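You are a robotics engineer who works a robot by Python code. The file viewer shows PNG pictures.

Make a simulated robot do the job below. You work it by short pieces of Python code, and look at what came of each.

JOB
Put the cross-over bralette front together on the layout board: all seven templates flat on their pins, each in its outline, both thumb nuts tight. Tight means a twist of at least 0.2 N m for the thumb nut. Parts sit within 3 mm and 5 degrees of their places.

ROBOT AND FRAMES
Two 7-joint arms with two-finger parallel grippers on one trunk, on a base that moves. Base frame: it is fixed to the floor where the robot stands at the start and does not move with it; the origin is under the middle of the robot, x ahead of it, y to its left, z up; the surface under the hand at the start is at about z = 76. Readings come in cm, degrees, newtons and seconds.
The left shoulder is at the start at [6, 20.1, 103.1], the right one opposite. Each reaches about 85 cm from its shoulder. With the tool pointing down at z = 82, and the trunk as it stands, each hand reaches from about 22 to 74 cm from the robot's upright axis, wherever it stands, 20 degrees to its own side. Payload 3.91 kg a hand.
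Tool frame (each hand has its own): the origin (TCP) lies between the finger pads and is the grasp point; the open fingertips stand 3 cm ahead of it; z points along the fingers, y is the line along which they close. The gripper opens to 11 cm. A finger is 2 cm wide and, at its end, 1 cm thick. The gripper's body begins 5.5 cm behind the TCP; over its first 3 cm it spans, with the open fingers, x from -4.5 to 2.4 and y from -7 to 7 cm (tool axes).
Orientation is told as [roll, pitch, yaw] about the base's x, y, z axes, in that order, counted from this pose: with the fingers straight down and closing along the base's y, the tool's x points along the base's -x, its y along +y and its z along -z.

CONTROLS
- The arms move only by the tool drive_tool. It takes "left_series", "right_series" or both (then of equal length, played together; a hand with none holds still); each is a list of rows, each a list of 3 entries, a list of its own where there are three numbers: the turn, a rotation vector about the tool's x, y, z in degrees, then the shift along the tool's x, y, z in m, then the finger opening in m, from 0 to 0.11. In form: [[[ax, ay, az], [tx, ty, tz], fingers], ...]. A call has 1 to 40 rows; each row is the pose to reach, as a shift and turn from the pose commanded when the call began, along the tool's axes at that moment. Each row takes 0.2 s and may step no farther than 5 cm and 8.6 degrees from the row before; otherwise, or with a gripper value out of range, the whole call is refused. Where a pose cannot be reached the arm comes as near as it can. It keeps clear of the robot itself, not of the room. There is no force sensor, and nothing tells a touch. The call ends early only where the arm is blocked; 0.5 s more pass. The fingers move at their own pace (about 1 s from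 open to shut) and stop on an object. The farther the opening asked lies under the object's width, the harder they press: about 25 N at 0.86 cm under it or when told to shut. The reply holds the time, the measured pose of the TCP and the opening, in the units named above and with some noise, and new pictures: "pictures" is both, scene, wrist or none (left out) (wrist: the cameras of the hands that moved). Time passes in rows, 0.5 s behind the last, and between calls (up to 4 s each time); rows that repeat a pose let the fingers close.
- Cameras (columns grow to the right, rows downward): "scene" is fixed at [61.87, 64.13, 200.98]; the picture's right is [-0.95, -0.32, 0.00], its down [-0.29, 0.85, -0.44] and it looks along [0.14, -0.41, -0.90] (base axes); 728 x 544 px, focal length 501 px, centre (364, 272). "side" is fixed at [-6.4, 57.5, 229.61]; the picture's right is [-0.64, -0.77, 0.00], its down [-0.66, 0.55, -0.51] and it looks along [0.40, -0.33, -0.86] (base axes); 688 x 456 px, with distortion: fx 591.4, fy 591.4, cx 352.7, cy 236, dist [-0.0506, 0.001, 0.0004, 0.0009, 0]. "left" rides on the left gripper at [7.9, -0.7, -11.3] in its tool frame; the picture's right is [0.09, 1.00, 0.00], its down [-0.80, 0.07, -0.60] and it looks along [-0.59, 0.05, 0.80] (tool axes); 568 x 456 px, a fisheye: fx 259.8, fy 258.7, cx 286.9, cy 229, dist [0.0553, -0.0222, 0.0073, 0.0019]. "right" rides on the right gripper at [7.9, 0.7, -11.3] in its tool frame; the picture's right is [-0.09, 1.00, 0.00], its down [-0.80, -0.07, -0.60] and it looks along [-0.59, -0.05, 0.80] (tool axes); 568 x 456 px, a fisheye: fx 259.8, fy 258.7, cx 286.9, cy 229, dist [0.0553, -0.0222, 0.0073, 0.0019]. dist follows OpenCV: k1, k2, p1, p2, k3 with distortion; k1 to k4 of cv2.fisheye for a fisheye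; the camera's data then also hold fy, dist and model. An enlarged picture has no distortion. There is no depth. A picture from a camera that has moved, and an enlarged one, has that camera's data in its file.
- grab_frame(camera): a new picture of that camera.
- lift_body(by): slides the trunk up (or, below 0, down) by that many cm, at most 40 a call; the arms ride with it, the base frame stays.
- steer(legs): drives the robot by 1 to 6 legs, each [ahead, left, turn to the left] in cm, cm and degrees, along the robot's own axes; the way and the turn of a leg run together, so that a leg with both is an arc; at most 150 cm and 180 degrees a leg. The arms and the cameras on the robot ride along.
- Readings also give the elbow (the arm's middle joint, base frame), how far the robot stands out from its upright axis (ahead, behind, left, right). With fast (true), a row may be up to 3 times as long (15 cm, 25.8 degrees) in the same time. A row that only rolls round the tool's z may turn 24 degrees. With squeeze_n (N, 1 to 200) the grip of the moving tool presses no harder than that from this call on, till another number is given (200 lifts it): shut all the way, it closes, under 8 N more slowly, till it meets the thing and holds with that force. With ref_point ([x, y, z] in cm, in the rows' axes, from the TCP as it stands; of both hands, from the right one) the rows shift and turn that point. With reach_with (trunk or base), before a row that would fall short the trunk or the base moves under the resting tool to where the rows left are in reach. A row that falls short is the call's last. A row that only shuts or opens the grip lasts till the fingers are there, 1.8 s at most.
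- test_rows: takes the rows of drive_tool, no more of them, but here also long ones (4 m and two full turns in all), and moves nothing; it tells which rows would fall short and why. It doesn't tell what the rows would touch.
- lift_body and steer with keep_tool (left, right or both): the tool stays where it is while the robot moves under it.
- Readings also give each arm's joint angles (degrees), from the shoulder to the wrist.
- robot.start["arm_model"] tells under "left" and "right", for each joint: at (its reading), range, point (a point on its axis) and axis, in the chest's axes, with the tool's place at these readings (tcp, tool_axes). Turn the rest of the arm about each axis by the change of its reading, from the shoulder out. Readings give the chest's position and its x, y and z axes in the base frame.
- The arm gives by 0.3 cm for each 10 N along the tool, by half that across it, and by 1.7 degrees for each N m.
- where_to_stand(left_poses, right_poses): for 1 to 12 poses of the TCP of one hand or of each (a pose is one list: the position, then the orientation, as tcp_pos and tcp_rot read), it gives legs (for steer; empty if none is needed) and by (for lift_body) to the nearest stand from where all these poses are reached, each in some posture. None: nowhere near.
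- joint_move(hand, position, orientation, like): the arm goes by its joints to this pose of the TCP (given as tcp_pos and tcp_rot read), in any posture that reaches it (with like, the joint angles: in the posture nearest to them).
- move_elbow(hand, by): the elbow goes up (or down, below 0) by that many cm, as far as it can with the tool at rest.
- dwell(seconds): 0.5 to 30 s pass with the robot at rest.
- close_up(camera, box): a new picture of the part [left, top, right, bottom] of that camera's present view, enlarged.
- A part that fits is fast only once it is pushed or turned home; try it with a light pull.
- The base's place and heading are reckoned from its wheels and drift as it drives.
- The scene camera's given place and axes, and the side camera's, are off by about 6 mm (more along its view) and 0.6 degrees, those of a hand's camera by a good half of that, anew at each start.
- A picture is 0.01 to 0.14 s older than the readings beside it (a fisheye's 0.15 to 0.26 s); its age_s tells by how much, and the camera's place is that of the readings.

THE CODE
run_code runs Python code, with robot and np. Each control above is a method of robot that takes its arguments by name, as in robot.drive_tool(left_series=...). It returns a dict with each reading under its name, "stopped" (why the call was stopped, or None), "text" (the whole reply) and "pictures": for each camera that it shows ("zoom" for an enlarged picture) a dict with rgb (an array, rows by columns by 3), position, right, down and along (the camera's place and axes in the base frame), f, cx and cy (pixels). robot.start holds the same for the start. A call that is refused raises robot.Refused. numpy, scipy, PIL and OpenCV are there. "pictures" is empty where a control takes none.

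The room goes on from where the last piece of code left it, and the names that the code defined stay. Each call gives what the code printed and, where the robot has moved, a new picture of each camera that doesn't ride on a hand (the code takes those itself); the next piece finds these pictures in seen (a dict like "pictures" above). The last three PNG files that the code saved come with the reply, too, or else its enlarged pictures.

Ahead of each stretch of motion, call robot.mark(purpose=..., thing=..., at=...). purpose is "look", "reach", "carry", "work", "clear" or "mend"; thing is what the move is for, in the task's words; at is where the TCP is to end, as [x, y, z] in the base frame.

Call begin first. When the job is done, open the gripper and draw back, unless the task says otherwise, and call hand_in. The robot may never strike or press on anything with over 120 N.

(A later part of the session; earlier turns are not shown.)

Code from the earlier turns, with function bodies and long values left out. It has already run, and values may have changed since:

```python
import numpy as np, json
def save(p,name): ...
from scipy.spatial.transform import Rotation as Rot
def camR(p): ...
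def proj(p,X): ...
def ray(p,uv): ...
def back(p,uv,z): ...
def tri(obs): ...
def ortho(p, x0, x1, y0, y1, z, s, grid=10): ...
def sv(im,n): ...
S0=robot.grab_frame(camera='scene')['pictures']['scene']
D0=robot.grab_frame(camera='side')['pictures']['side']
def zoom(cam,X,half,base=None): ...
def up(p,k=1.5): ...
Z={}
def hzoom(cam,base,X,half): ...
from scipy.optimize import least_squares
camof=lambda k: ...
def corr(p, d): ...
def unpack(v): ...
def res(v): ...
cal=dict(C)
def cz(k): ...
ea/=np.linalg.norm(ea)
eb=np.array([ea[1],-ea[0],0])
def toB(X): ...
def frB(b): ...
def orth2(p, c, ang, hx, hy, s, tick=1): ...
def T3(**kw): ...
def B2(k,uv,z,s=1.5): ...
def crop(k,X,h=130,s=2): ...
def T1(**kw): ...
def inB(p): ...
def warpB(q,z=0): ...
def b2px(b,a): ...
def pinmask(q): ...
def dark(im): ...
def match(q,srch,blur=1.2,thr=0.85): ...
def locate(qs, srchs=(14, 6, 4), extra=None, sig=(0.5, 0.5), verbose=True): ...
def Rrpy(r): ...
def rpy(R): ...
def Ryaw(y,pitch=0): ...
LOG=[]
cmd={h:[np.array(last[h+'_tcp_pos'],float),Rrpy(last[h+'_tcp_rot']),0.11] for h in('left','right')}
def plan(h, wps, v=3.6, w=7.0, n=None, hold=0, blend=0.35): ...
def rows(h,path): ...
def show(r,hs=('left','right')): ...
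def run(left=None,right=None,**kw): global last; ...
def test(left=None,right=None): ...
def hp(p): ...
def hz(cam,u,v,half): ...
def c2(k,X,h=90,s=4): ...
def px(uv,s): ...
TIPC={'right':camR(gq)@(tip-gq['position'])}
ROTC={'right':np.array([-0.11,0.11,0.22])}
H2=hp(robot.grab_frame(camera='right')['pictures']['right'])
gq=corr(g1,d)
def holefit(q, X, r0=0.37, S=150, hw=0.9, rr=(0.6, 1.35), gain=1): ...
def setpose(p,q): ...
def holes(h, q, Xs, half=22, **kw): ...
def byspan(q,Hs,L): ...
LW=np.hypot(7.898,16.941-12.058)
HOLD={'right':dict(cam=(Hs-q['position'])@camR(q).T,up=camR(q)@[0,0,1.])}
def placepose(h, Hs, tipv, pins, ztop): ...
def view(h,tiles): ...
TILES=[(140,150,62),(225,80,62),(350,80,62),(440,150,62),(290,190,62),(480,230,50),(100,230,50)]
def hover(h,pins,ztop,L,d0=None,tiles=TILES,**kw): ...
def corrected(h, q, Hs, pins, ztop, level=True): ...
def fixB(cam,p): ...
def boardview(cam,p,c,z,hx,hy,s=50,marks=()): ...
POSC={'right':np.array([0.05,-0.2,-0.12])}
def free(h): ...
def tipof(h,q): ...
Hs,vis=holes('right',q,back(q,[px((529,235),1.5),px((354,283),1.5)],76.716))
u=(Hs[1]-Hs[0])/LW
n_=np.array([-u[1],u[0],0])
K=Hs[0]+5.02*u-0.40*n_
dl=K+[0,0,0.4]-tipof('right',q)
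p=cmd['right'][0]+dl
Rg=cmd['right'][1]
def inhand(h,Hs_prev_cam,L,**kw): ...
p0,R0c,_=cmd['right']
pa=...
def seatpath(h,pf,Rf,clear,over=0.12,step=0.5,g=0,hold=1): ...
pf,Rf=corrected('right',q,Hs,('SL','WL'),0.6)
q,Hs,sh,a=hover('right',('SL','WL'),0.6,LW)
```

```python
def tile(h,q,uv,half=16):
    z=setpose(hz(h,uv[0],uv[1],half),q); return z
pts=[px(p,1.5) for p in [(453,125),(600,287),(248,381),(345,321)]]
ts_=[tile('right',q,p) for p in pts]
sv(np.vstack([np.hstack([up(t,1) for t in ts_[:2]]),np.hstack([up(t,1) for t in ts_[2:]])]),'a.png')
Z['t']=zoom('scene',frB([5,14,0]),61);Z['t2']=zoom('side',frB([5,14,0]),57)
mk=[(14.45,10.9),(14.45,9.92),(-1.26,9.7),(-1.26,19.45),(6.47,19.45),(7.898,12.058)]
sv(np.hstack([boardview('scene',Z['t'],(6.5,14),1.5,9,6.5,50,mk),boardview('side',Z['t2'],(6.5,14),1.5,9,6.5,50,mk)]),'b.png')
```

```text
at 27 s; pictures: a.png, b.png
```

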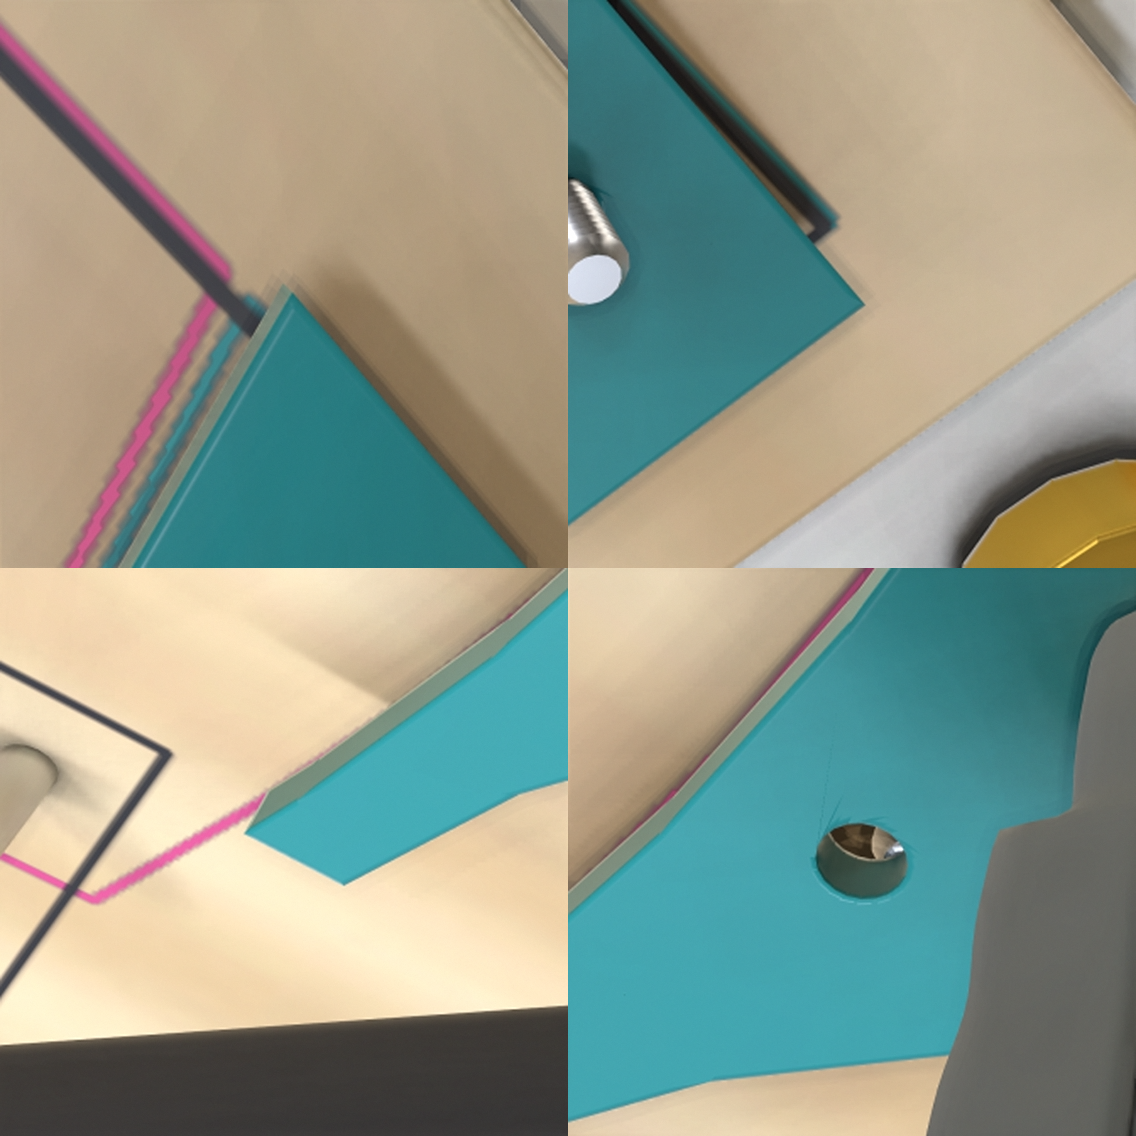

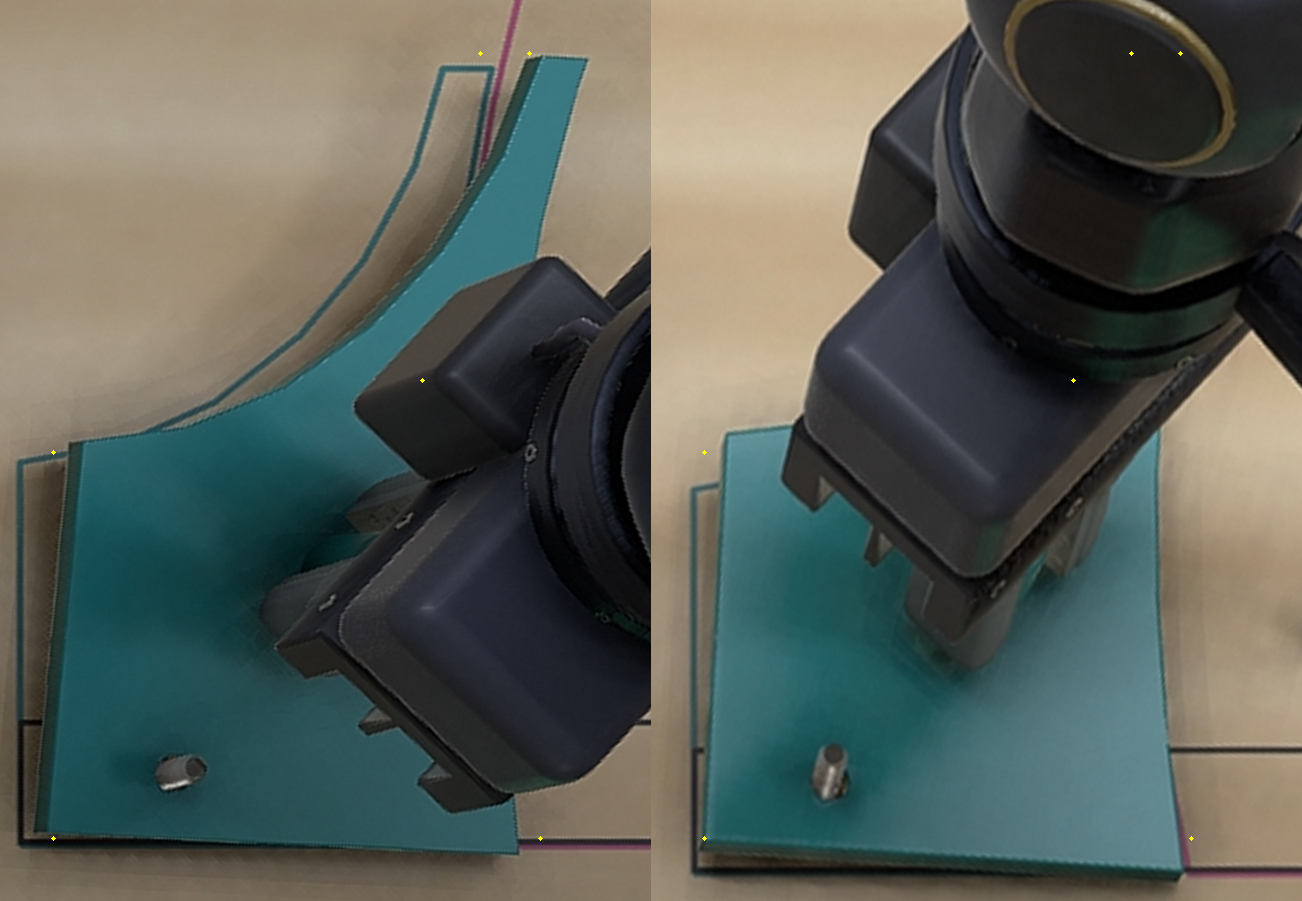

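```python
WM={'Bi':(-1.26,9.70),'Bo':(-1.26,19.44),'W':(6.47,19.45),'To':(14.45,10.9),'Ti':(14.44,9.92),'hS':(0,16.941),'hW':(7.898,12.058)}
def rayB(qb,X): v=np.array(X,float)-qb['position']; return (np.array(qb['position']),v/np.linalg.norm(v))
def rect2ray(cam,p,c,z,hx,hy,s,uv): return rayB(fixB(cam,p),[c[0]+hx-uv[1]/s,c[1]+hy-uv[0]/s,z])
qb=inB(q); ob=[]
for t,uv,n in [(0,(292,292),'Bi'),(1,(296,304),'Bo'),(2,(246,265),'Ti'),(2,(344,317),'To')]:
    tb=inB(ts_[t]); ob.append((n,np.array(tb['position']),ray(tb,uv)[0],1))
for n,X in zip(('hS','hW'),toB(Hs)): ob.append((n,*rayB(qb,X),1))
for n,uv in dict(To=(542,56),Ti=(588,59),W=(83,442),Bo=(47,830),Bi=(519,853)).items(): ob.append((n,*rect2ray('scene',Z['t'],(6.5,14),1.5,9,6.5,50,uv),.5))
for n,uv in dict(W=(75,433),Bo=(53,840),Bi=(533,869)).items(): ob.append((n,*rect2ray('side',Z['t2'],(6.5,14),1.5,9,6.5,50,uv),.5))
def fitpart(M,ob,c,z=0.6):
    c=np.array([c[0],c[1],z])
    def T(v,X): return c+v[:3]+Rot.from_rotvec(np.radians(v[3:])).apply(np.array([X[0],X[1],z])-c)
    s=least_squares(lambda v:np.concatenate([w*np.cross(T(v,M[n])-o,d) for n,o,d,w in ob]),np.zeros(6))
    print('fit',s.x,'rms',np.sqrt(np.mean(s.fun**2)),np.linalg.norm(s.fun.reshape(-1,3),axis=1)); return s.x,T
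v,T=fitpart(WM,ob,(4.06,13.96))
for n in WM: print(n,T(v,WM[n]),WM[n])
print('tip',toB(tipof('right',q)))
for l in LOG[-2:]: print(l[1]['right_tcp_pos'],l[1]['right_tcp_rot'],l[1]['chest position'],l[1]['chest axes'])
```

```text
fit [-0.08  -0.22   0.886  1.952 -4.873 -2.773] rms 0.026982071613711387 [0.029 0.047 0.039 0.06  0.063 0.067 0.056 0.038 0.049 0.015 0.027 0.026 0.063 0.036]
Bi [-1.514  9.753  0.885] (-1.26, 9.7)
Bo [-1.058 19.476  1.237] (-1.26, 19.44)
W [ 6.636 19.101  1.887] (6.47, 19.45)
To [14.177 10.169  2.25 ] (14.45, 10.9)
Ti [14.121  9.191  2.213] (14.44, 9.92)
hS [ 0.079 16.918  1.253] (0, 16.941)
hW [ 7.711 11.651  1.74 ] (7.898, 12.058)
tip [ 3.934 13.692  2.012]
[54.4, 3.86, 84.96] [0.1, -0.1, 21.8] [0.23, 0.16, 103.06] [[1.0, 0.0, -0.002], [0.0, 1.0, -0.001], [0.002, 0.001, 1.0]]
[54.1, 3.71, 82.69] [-0.7, -0.1, 22.0] [0.06, 0.12, 102.99] [[1.0, 0.0001, -0.0006], [-0.0001, 1.0, -0.0011], [0.0006, 0.0011, 1.0]]
at 27 s; pictures: none, as the robot has not moved
```

```python
p0,R0c,_=cmd['right']
robot.mark(purpose='mend',thing='left side wing template',at=pf.tolist())
r=run(right=[(p0+[0,0,z],R0c,0) for z in (0.5,1.0,1.25,1.3,1.3)])
def located(h,tiles=TILES):
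    F,zs=view(h,tiles); Fb=inB(F); d,M=locate([Fb]+[setpose(z,Fb) for z in zs]); return corr(F,d)
q=located('right')
ts_=[tile('right',q,p) for p in pts[:3]+[px((553,273),1.5)]]
sv(np.vstack([np.hstack([up(t,1) for t in ts_[:2]]),np.hstack([up(t,1) for t in ts_[2:]])]),'a.png')
Hs,vis=holes('right',q,q['position']+HOLD['right']['cam']@camR(q)); sv(vis,'b.png')
Z['t']=zoom('scene',frB([5,14,0]),61);Z['t2']=zoom('side',frB([5,14,0]),57)
sv(np.hstack([boardview('scene',Z['t'],(6.5,14),1.9,9,6.5,50,mk),boardview('side',Z['t2'],(6.5,14),1.9,9,6.5,50,mk)]),'c.png')
print('tip',toB(tipof('right',q)),tipof('right',q)+[0,0,3]-cmd['right'][0])
```

```text
t 28.4 stopped None chest [0.18, 0.11, 103.01] base [-0.23, -0.19, -0.0]
right tcp [54.2, 3.64, 83.38] [0.0, 0.2, 22.1] open 1.49 | cmd [54.315  3.604 83.12 ] [ 0.162  0.147 22.089] | J [-24.2, 65.0, 1.7, 68.9, -23.5, 57.3, 17.6] elbow [34.0, -13.22, 120.79]
locate n 91 inl 91 mad 0.0009 d [-0.074 -0.088 -0.006 -0.135 -0.015  0.227] sd [0.011 0.023 0.012 0.048 0.031 0.034]
  hole [52.256  8.261 79.796] r 0.359
  hole [57.351  0.307 79.808] r 0.383
tip [ 3.929 13.605  2.276] [0.037 0.048 0.272]
at 28 s; pictures: scene, side, a.png, b.png, c.png
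```

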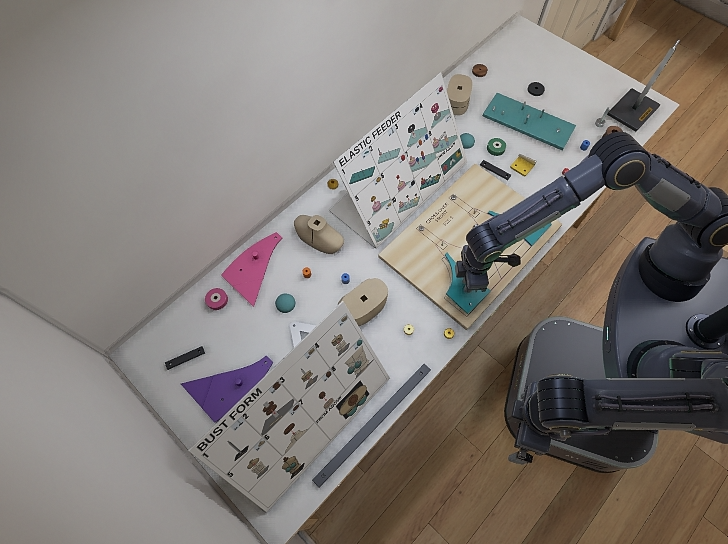

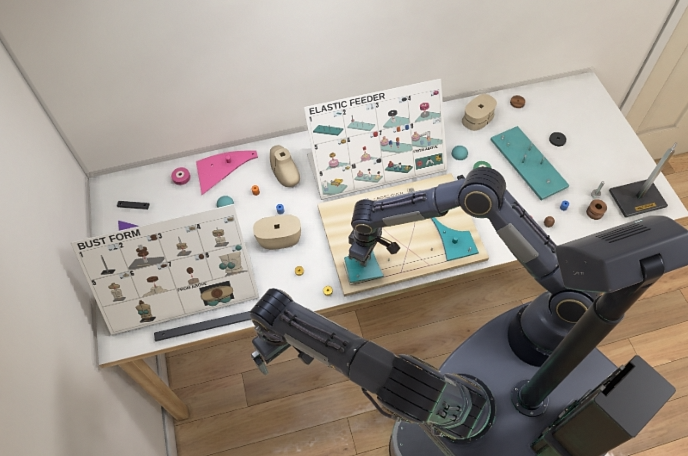

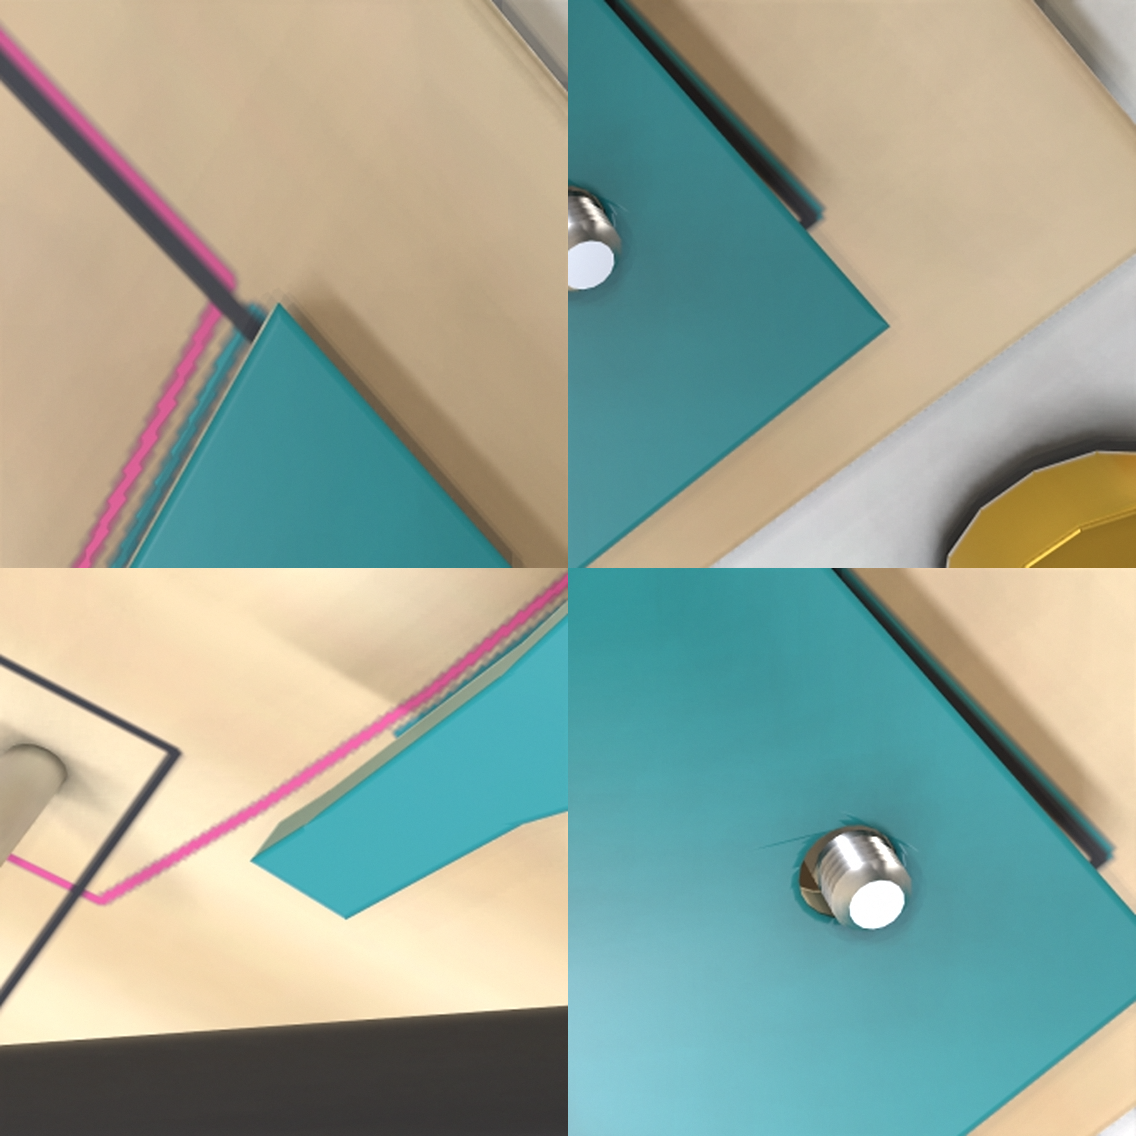

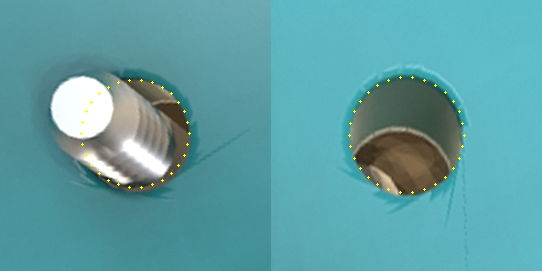

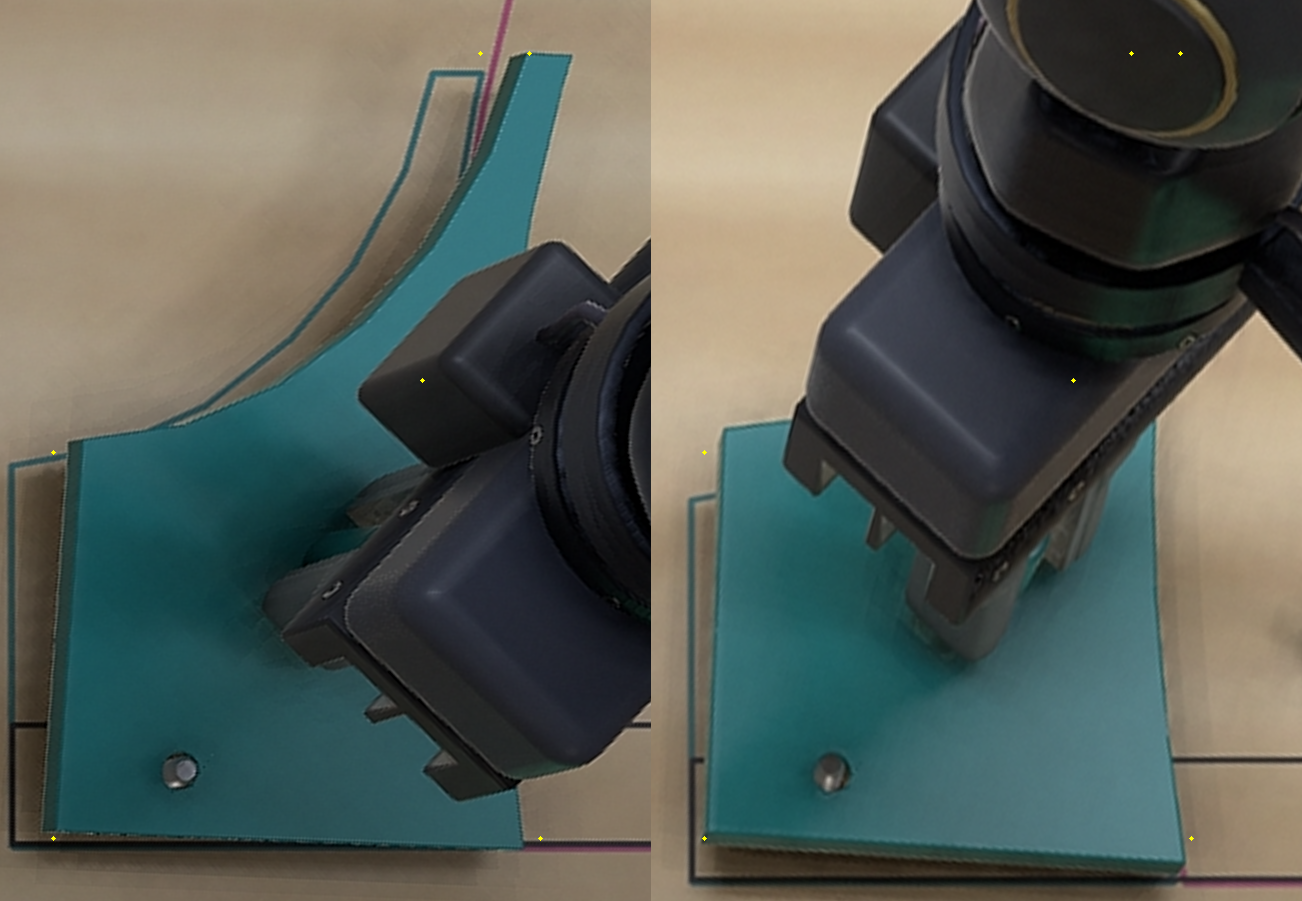

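```python
qb=inB(q); ob=[]
for t,uv,n in [(0,(279,303),'Bi'),(1,(321,326),'Bo'),(2,(251,292),'Ti'),(2,(346,350),'To')]:
    tb=inB(ts_[t]); ob.append((n,np.array(tb['position']),ray(tb,uv)[0],1))
ob.append(('hW',*rayB(qb,toB(Hs[1])),1))
tb=inB(ts_[3]); ob.append(('hS',np.array(tb['position']),ray(tb,(848-568,873-568))[0],.3))
for n,uv in dict(To=(524,53),Ti=(572,56),W=(82,440),Bo=(56,829),Bi=(524,847)).items(): ob.append((n,*rect2ray('scene',Z['t'],(6.5,14),1.9,9,6.5,50,uv),.5))
for n,uv in dict(W=(73,427),Bo=(55,830),Bi=(534,857)).items(): ob.append((n,*rect2ray('side',Z['t2'],(6.5,14),1.9,9,6.5,50,uv),.5))
v,T=fitpart(WM,ob,(4.06,13.96))
for n in WM: print(n,T(v,WM[n]),WM[n])
MB=np.array([eb,ea,[0,0,1.]])
Rp=MB.T@Rot.from_rotvec(np.radians(v[3:])).as_matrix()@MB
Hs=frB(np.array([T(v,WM['hS']),T(v,WM['hW'])])); print(Hs)
HOLD['right']=dict(cam=(Hs-q['position'])@camR(q).T,up=camR(q)@Rp[:,2])
pf,Rf=corrected('right',q,Hs,('SL','WL'),0.6); print(pf,rpy(Rf),cmd['right'][0])
```

```text
fit [-0.034 -0.233  1.34   3.733 -4.356 -1.952] rms 0.01142786980805483 [0.024 0.022 0.009 0.029 0.021 0.005 0.017 0.012 0.002 0.011 0.023 0.019 0.007 0.039]
Bi [-1.41   9.672  1.259] (-1.26, 9.7)
Bo [-1.103 19.386  1.905] (-1.26, 19.44)
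W [ 6.6   19.114  2.484] (6.47, 19.45)
To [14.283 10.296  2.514] (14.45, 10.9)
Ti [14.242  9.319  2.448] (14.44, 9.92)
hS [ 0.074 16.848  1.834] (0, 16.941)
hW [ 7.79  11.69   2.101] (7.898, 12.058)
[[52.183  8.199 79.949]
 [57.075  0.311 80.216]]
[54.764  3.896 81.777] [ 0.854  5.832 24.078] [54.315  3.604 83.12 ]
at 28 s; pictures: none, as the robot has not moved
```

```python
pa=plan('right',[(pf+[0,0,1.4],Rf,0)],n=4,hold=2)
r=run(right=pa)
q,Hs,sh,a=hover('right',('SL','WL'),0.6,LW)
Z['t']=zoom('scene',frB([5,14,0]),61);Z['t2']=zoom('side',frB([5,14,0]),57)
sv(np.hstack([boardview('scene',Z['t'],(6.5,14),2.0,9,6.5,50,mk),boardview('side',Z['t2'],(6.5,14),2.0,9,6.5,50,mk)]),'a.png')
```

```text
t 29.7 stopped None chest [0.2, 0.1, 103.01] base [-0.23, -0.19, -0.0]
right tcp [54.72, 3.84, 83.36] [0.8, 6.0, 23.9] open 1.49 | cmd [54.764  3.896 83.177] [ 0.854  5.832 24.078] | J [-23.1, 68.9, 3.2, 60.6, -21.8, 66.9, 13.3] elbow [34.86, -13.03, 118.74]
locate n 115 inl 109 mad 0.0028 d [ 0.066  0.047  0.063 -0.091 -0.19   0.264] sd [0.017 0.03  0.018 0.075 0.05  0.041]
  hole [52.248  8.195 80.187] r 0.367
  hole [57.381  0.493 80.184] r 0.364
moved in hand [[-0.008, -0.002, 0.0], [-0.014, 0.03, 0.0]] span 9.255929325550547 9.285585226575652
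holes in board [[ 0.135 16.871  2.072]
 [ 7.994 11.982  2.068]] tilt [0.113 0.051] shift [-0.073  0.113 -1.47 ] turn 0.1612404449496978 tip-cmd [-0.165 -0.168  0.359]
at 30 s; pictures: scene, side, b.png, a.png
```

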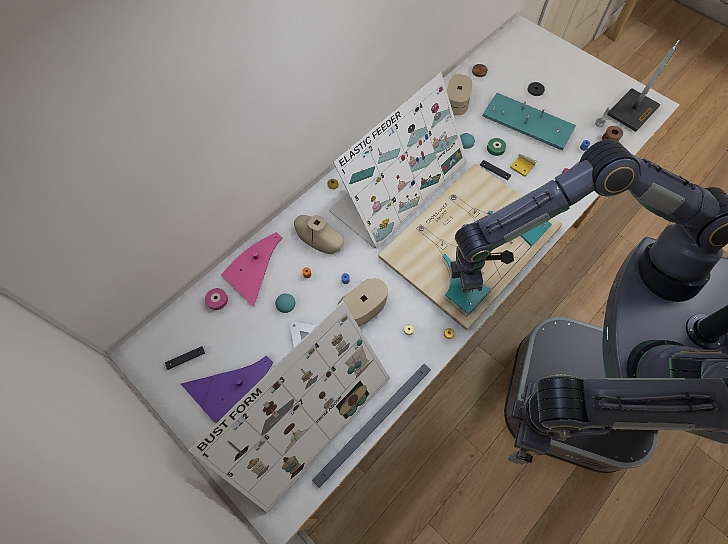

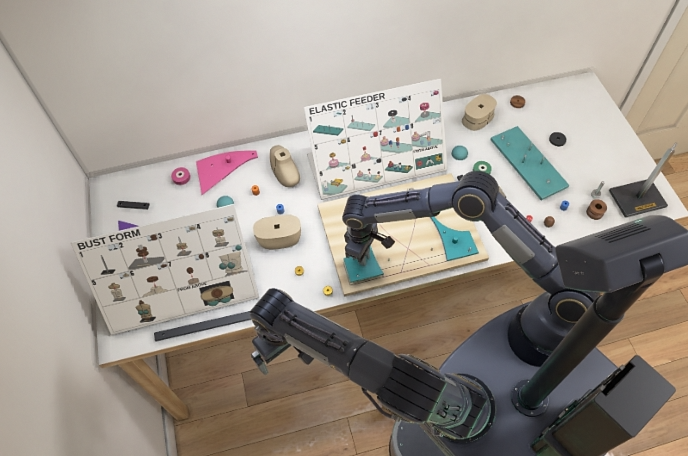

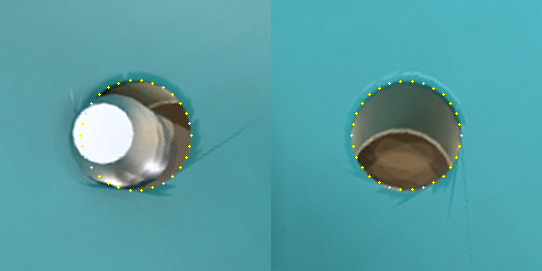

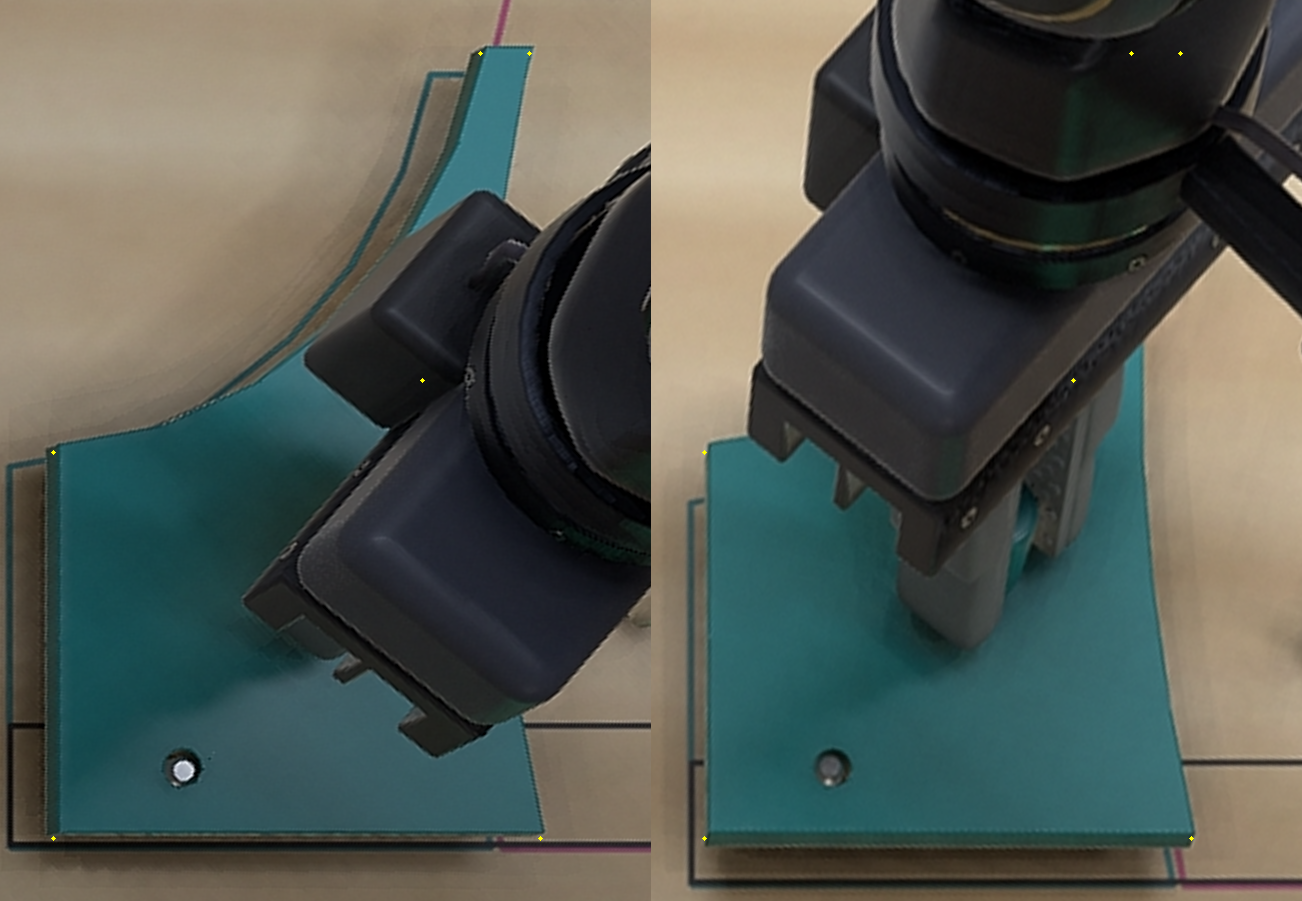

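```python
pf,Rf=corrected('right',q,Hs,('SL','WL'),0.6,level=False)
r=run(right=[(pf+[0,0,z],Rf,0) for z in (1.4,1.3,1.15,1.0,0.85,0.75,0.75)])
q,Hs,sh,a=hover('right',('SL','WL'),0.6,LW)
```

```text
t 31.3 stopped None chest [0.19, 0.09, 103.01] base [-0.23, -0.19, -0.0]
right tcp [54.61, 3.97, 82.47] [0.7, 6.0, 24.2] open 1.49 | cmd [54.69   4.01  82.457] [ 0.854  5.832 24.24 ] | J [-23.1, 69.8, 3.1, 60.4, -22.0, 66.4, 13.1] elbow [35.44, -12.46, 118.3]
locate n 80 inl 80 mad 0.0008 d [-0.019  0.03  -0.075 -0.144 -0.05   0.214] sd [0.014 0.025 0.014 0.062 0.04  0.034]
  hole [52.162  8.325 79.637] r 0.365
  hole [57.351  0.67  79.639] r 0.365
moved in hand [[-0.006, -0.007, 0.0], [-0.018, 0.031, 0.0]] span 9.247709189242144 9.285585226575652
holes in board [[ 0.003 16.954  1.521]
 [ 7.893 12.131  1.524]] tilt [0.081 0.073] shift [-0.02  -0.039 -0.922] turn -0.29113081925299866 tip-cmd [-0.144 -0.128  0.531]
at 31 s; pictures: scene, side, a.png, b.png
```

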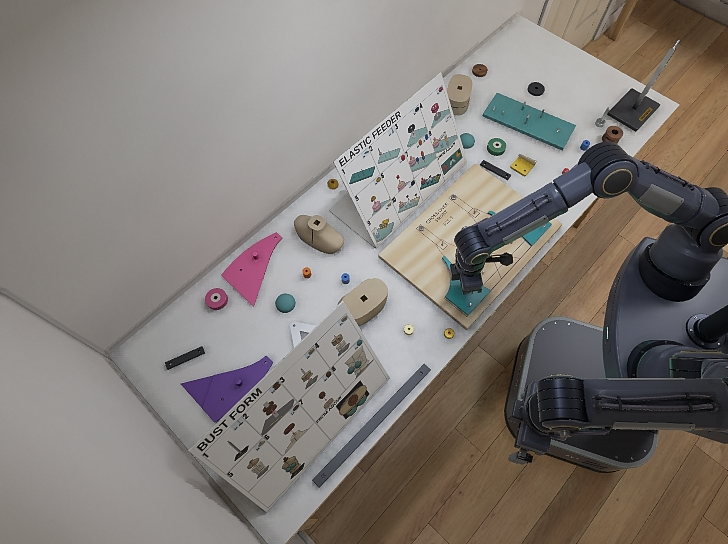

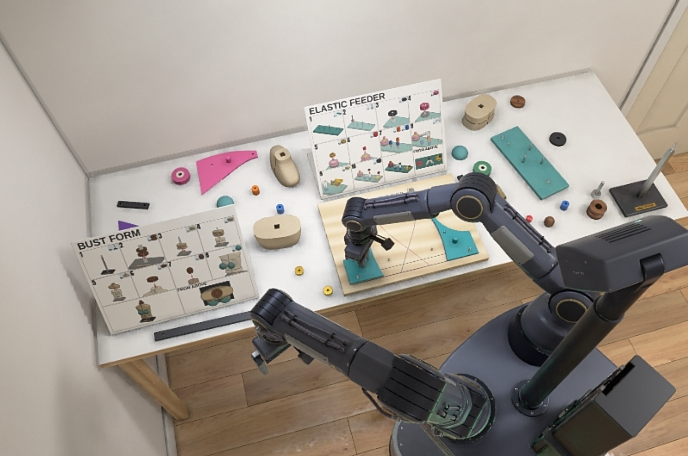

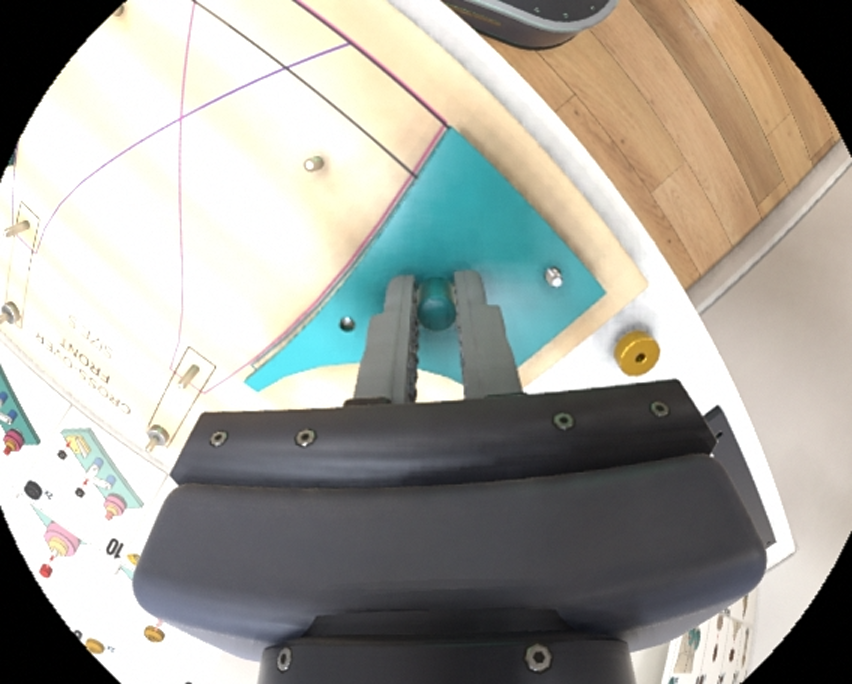

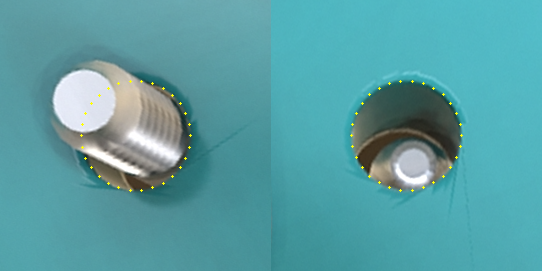

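```python
pf,Rf=corrected('right',q,Hs,('SL','WL'),0.6,level=False)
robot.mark(purpose='carry',thing='left side wing template',at=pf.tolist())
r=run(right=[(pf+[0,0,z],Rf,0) for z in (0.7,0.4,0.15,0,-0.05,-0.05)])
q,Hs,sh,a=hover('right',('SL','WL'),0.6,LW)
Z['t']=zoom('scene',frB([5,14,0]),61);Z['t2']=zoom('side',frB([5,14,0]),57)
sv(np.hstack([boardview('scene',Z['t'],(6.5,14),.6,9,6.5,50,mk),boardview('side',Z['t2'],(6.5,14),.6,9,6.5,50,mk)]),'a.png')
```

```text
t 32.5 stopped None chest [0.18, 0.1, 103.01] base [-0.23, -0.19, -0.0]
right tcp [54.58, 4.13, 81.87] [0.6, 5.9, 23.7] open 1.49 | cmd [54.671  3.97  81.485] [ 0.854  5.832 23.949] | J [-23.1, 70.4, 2.8, 60.5, -22.0, 65.5, 13.7] elbow [35.43, -12.12, 118.17]
locate n 83 inl 81 mad 0.0013 d [-0.086 -0.07   0.043 -0.082 -0.037  0.201] sd [0.015 0.026 0.015 0.067 0.046 0.036]
  hole [52.16   8.377 78.729] r 0.366
  hole [57.287  0.687 78.756] r 0.367
moved in hand [[-0.017, -0.012, 0.0], [-0.021, 0.038, 0.0]] span 9.242582015707898 9.285585226575652
holes in board [[-0.021 17.001  0.614]
 [ 7.828 12.12   0.641]] tilt [-0.034  0.179] shift [ 0.018 -0.075 -0.027] turn 0.15091655329709397 tip-cmd [-0.157 -0.051  0.609]
at 33 s; pictures: scene, side, b.png, a.png
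```

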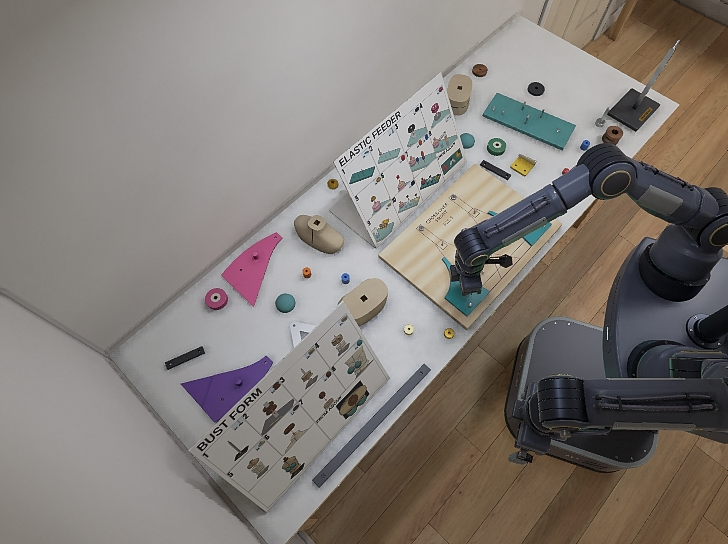

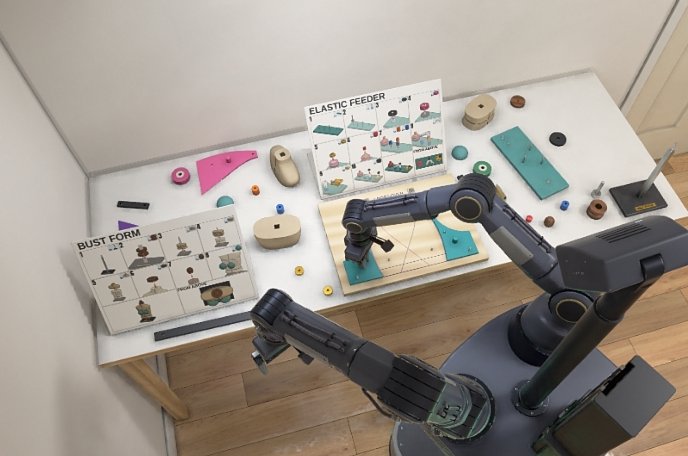

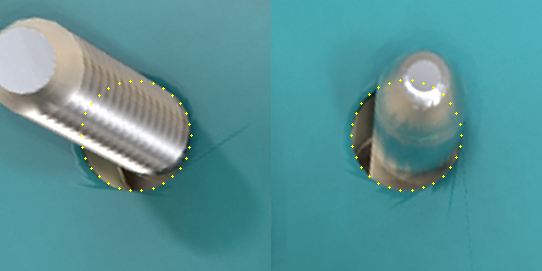

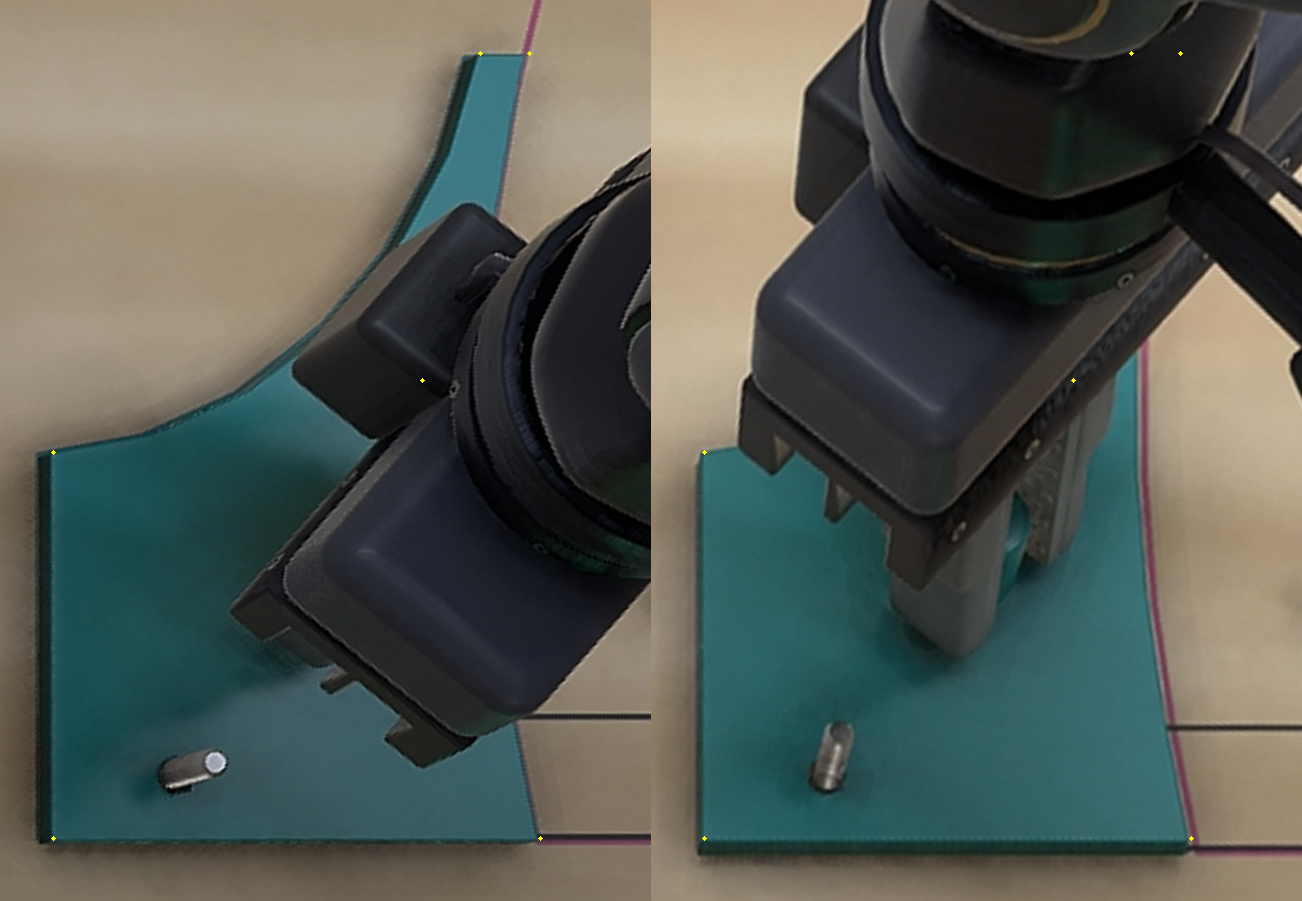

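```python
# camera in the tool's frame (right hand), from the first grasp
Rt=Ryaw(-68); tipg=gq['position']+TIPC['right']@camR(gq)
def totool(q,tip,Rt):
    o=dict(q); o['position']=Rt.T@(q['position']-tip); o['right'],o['down'],o['along']=camR(q)@Rt; return o
gt=totool(gq,tipg,Rt)
for uv in [(630,624),(712,630),(735,737),(779,740),(800,845),(858,1020),(726,1030),(668,1040)]:
    v_=ray(gt,px(uv,2))[0]; t=(0.97-gt['position'][0])/v_[0]; print(uv,gt['position']+t*v_)
Ft=setpose(H2,gt)
for uv in [(205,413),(300,405),(430,402),(520,395),(680,380)]: print('body edge on plate',back(Ft,px(uv,1.5),0.45))
for uv in [(370,318),(357,400),(500,308),(522,393)]: print('finger edge on plate',back(Ft,px(uv,1.5),0.45))
cs=corr(S0,cal['scene']); cd=corr(D0,cal['side'])
print('room corner',toB(tri([(cs,(109,352)),(cd,(90,175))])[0]),'table FL',toB(back(cd,(98,366),76.1)),'back wall',toB(back(cd,(590,70),76.1)))
for k,X in [('s1_s',[59.109,-40.657,76.92]),('s1_s',[51.669,-38.403,76.92]),('s1_d',[59.109,-40.657,76.92]),('s1_d',[51.669,-38.403,76.92])]:
    Y,rr,im=holefit(cz(k),X); print(k,Y,toB(Y),rr)
print('yellow',toB(back(cz('s1_s'),[(1141-688,272),(1226-688,322),(1190-688,215)],76.9)))
```

```text
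(630, 624) [0.97  0.852 0.028]
(712, 630) [ 0.97   1.814 -0.315]
(735, 737) [ 0.97   1.794 -2.793]
(779, 740) [ 0.97   2.229 -2.919]
(800, 845) [ 0.97   2.152 -4.757]
(858, 1020) [ 0.97   2.226 -7.059]
(726, 1030) [ 0.97   1.219 -7.073]
(668, 1040) [ 0.97  0.77 -7.14]
body edge on plate [[ -6.888 -14.679   0.45 ]]
body edge on plate [[-6.422 -8.028  0.45 ]]
body edge on plate [[-6.698 -0.852  0.45 ]]
body edge on plate [[-6.674  3.924  0.45 ]]
body edge on plate [[-6.793 13.609  0.45 ]]
finger edge on plate [[-1.191 -3.044  0.45 ]]
finger edge on plate [[-6.236 -4.704  0.45 ]]
finger edge on plate [[-1.191  2.753  0.45 ]]
finger edge on plate [[-6.537  4.023  0.45 ]]
room corner [59.282 90.138 -0.364] table FL [[-5.715 91.237 -2.016]] back wall [[ 60.759 -88.271  -2.016]]
s1_s [ 59.113 -40.678  76.92 ] [ 26.599 -24.786  -1.196] 0.35265342556703616
s1_s [ 51.685 -38.419  76.92 ] [ 18.902 -25.801  -1.196] 0.3563200907021318
s1_d [ 59.158 -40.685  76.92 ] [ 26.643 -24.773  -1.196] 0.354671697396709
s1_d [ 51.713 -38.411  76.92 ] [ 18.924 -25.782  -1.196] 0.36100156733732536
yellow [[ 20.022 -29.171  -1.216]
 [ 14.955 -29.579  -1.216]
 [ 20.371 -33.939  -1.216]]
at 33 s; pictures: none, as the robot has not moved
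```

```python
p0,R0c,_=cmd['right']
robot.mark(purpose='clear',thing='left side wing template',at=(p0+[0,0,5]).tolist())
r=run(right=[(p0,R0c,0.033)])
c=np.array([55.42-0.25,-39.55,0]); Rs_=Ryaw(-16.96)
robot.mark(purpose='reach',thing='right strap template',at=[55.2,-39.5,79.0])
pa=plan('right',[(p0+[0,0,5.5],R0c,.033),(c+[0,2,87.5],Rs_,.033),(c+[0,0,82],Rs_,.033)],v=3.6,hold=1)
r=run(right=pa)
LS=25.036-17.253
q=located('right',[(500,130,60),(440,90,60),(480,200,50)])
Hs,vis=holes('right',q,[[51.7,-38.41,76.92],[59.13,-40.68,76.92]],gain=2); print(np.linalg.norm(Hs[0]-Hs[1]),LS,byspan(q,Hs,LS),tipof('right',q))
sv(up(q),'a.png'); sv(vis,'b.png')
```

```text
t 33.3 stopped None chest [0.17, 0.1, 103.01] base [-0.23, -0.19, -0.0]
right tcp [54.59, 4.12, 81.69] [0.6, 5.6, 23.7] open 3.28 | cmd [54.671  3.97  81.485] [ 0.854  5.832 23.949] | J [-23.1, 70.5, 2.7, 60.7, -22.1, 64.9, 13.9] elbow [35.26, -12.19, 117.75]
t 37.9 stopped None chest [0.19, 0.03, 103.08] base [-0.23, -0.19, -0.0]
right tcp [55.1, -39.66, 82.14] [0.1, 0.1, -16.9] open 3.28 | cmd [ 55.17 -39.55  82.  ] [  0.     0.   -16.96] | J [16.2, 49.1, -7.9, 71.7, -15.7, 53.1, 4.7] elbow [30.49, -34.54, 121.66]
locate n 53 inl 49 mad 0.0032 d [ 0.163  0.146  0.036 -0.196 -0.077  0.111] sd [0.029 0.065 0.028 0.086 0.039 0.096]
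  hole [ 51.682 -38.393  76.92 ] r 0.359
  hole [ 59.112 -40.661  76.92 ] r 0.374
7.768705389692112 7.783000000000001 [[ 51.688 -38.396  76.89 ]
 [ 59.132 -40.668  76.89 ]] [ 55.506 -39.522  79.332]
at 38 s; pictures: scene, side, a.png, b.png
```

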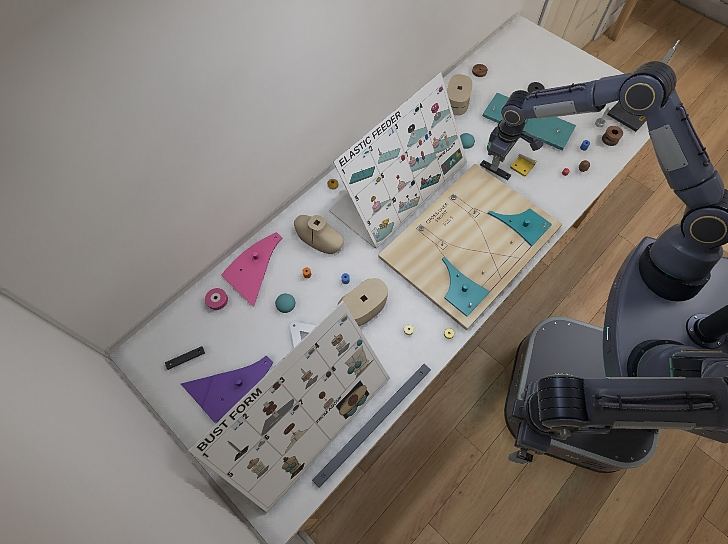

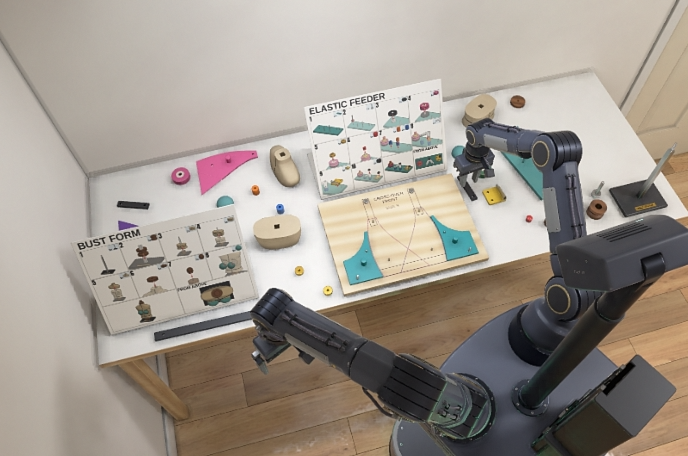

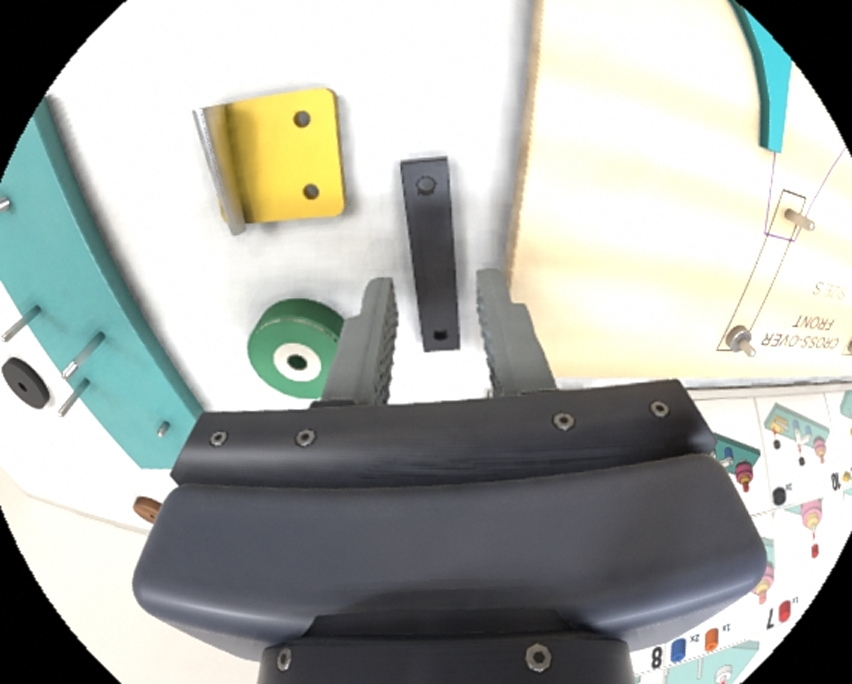

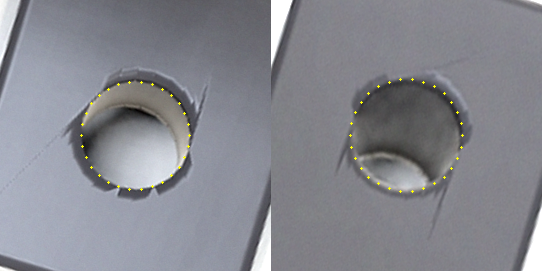

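```python
Hs=byspan(q,Hs,LS); dl=Hs.mean(0)+[0,0,-0.8+0.13]-tipof('right',q); print(dl)
p=cmd['right'][0]+dl; Rg=cmd['right'][1]
r=run(right=plan('right',[(p+[0,0,1.8],Rg,.033),(p,Rg,.03)],v=1.1)+[(p,Rg,0.0)])
q2=located('right',[(500,130,60),(440,90,60),(480,200,50)])
Hs2,vis=holes('right',q2,Hs,gain=2); print(np.linalg.norm(Hs2[0]-Hs2[1]),LS); Hs2=byspan(q2,Hs2,LS); print(Hs2,tipof('right',q2))
HOLD['right']=dict(cam=(Hs2-q2['position'])@camR(q2).T,up=camR(q2)@[0,0,1.])
sv(up(q2),'a.png'); sv(vis,'b.png')
```

```text
[-0.096 -0.011 -3.113]
t 40.2 stopped None chest [0.19, 0.03, 103.08] base [-0.23, -0.19, -0.0]
right tcp [55.09, -39.71, 79.14] [0.1, 0.0, -16.9] open 1.89 | cmd [ 55.074 -39.561  78.887] [  0.     0.   -16.96] | J [17.1, 52.2, -8.2, 71.7, -15.8, 49.7, 4.8] elbow [31.45, -34.54, 119.91]
locate n 34 inl 34 mad 0.0038 d [ 0.147  0.055 -0.081 -0.052 -0.125  0.028] sd [0.043 0.06  0.032 0.079 0.055 0.104]
  hole [ 51.7  -38.4   76.89] r 0.361
  hole [ 59.225 -40.622  76.89 ] r 0.366
7.846676638146104 7.783000000000001
[[ 51.67  -38.386  77.001]
 [ 59.134 -40.59   77.001]] [ 55.443 -39.503  76.447]
at 40 s; pictures: scene, side, a.png, b.png
```

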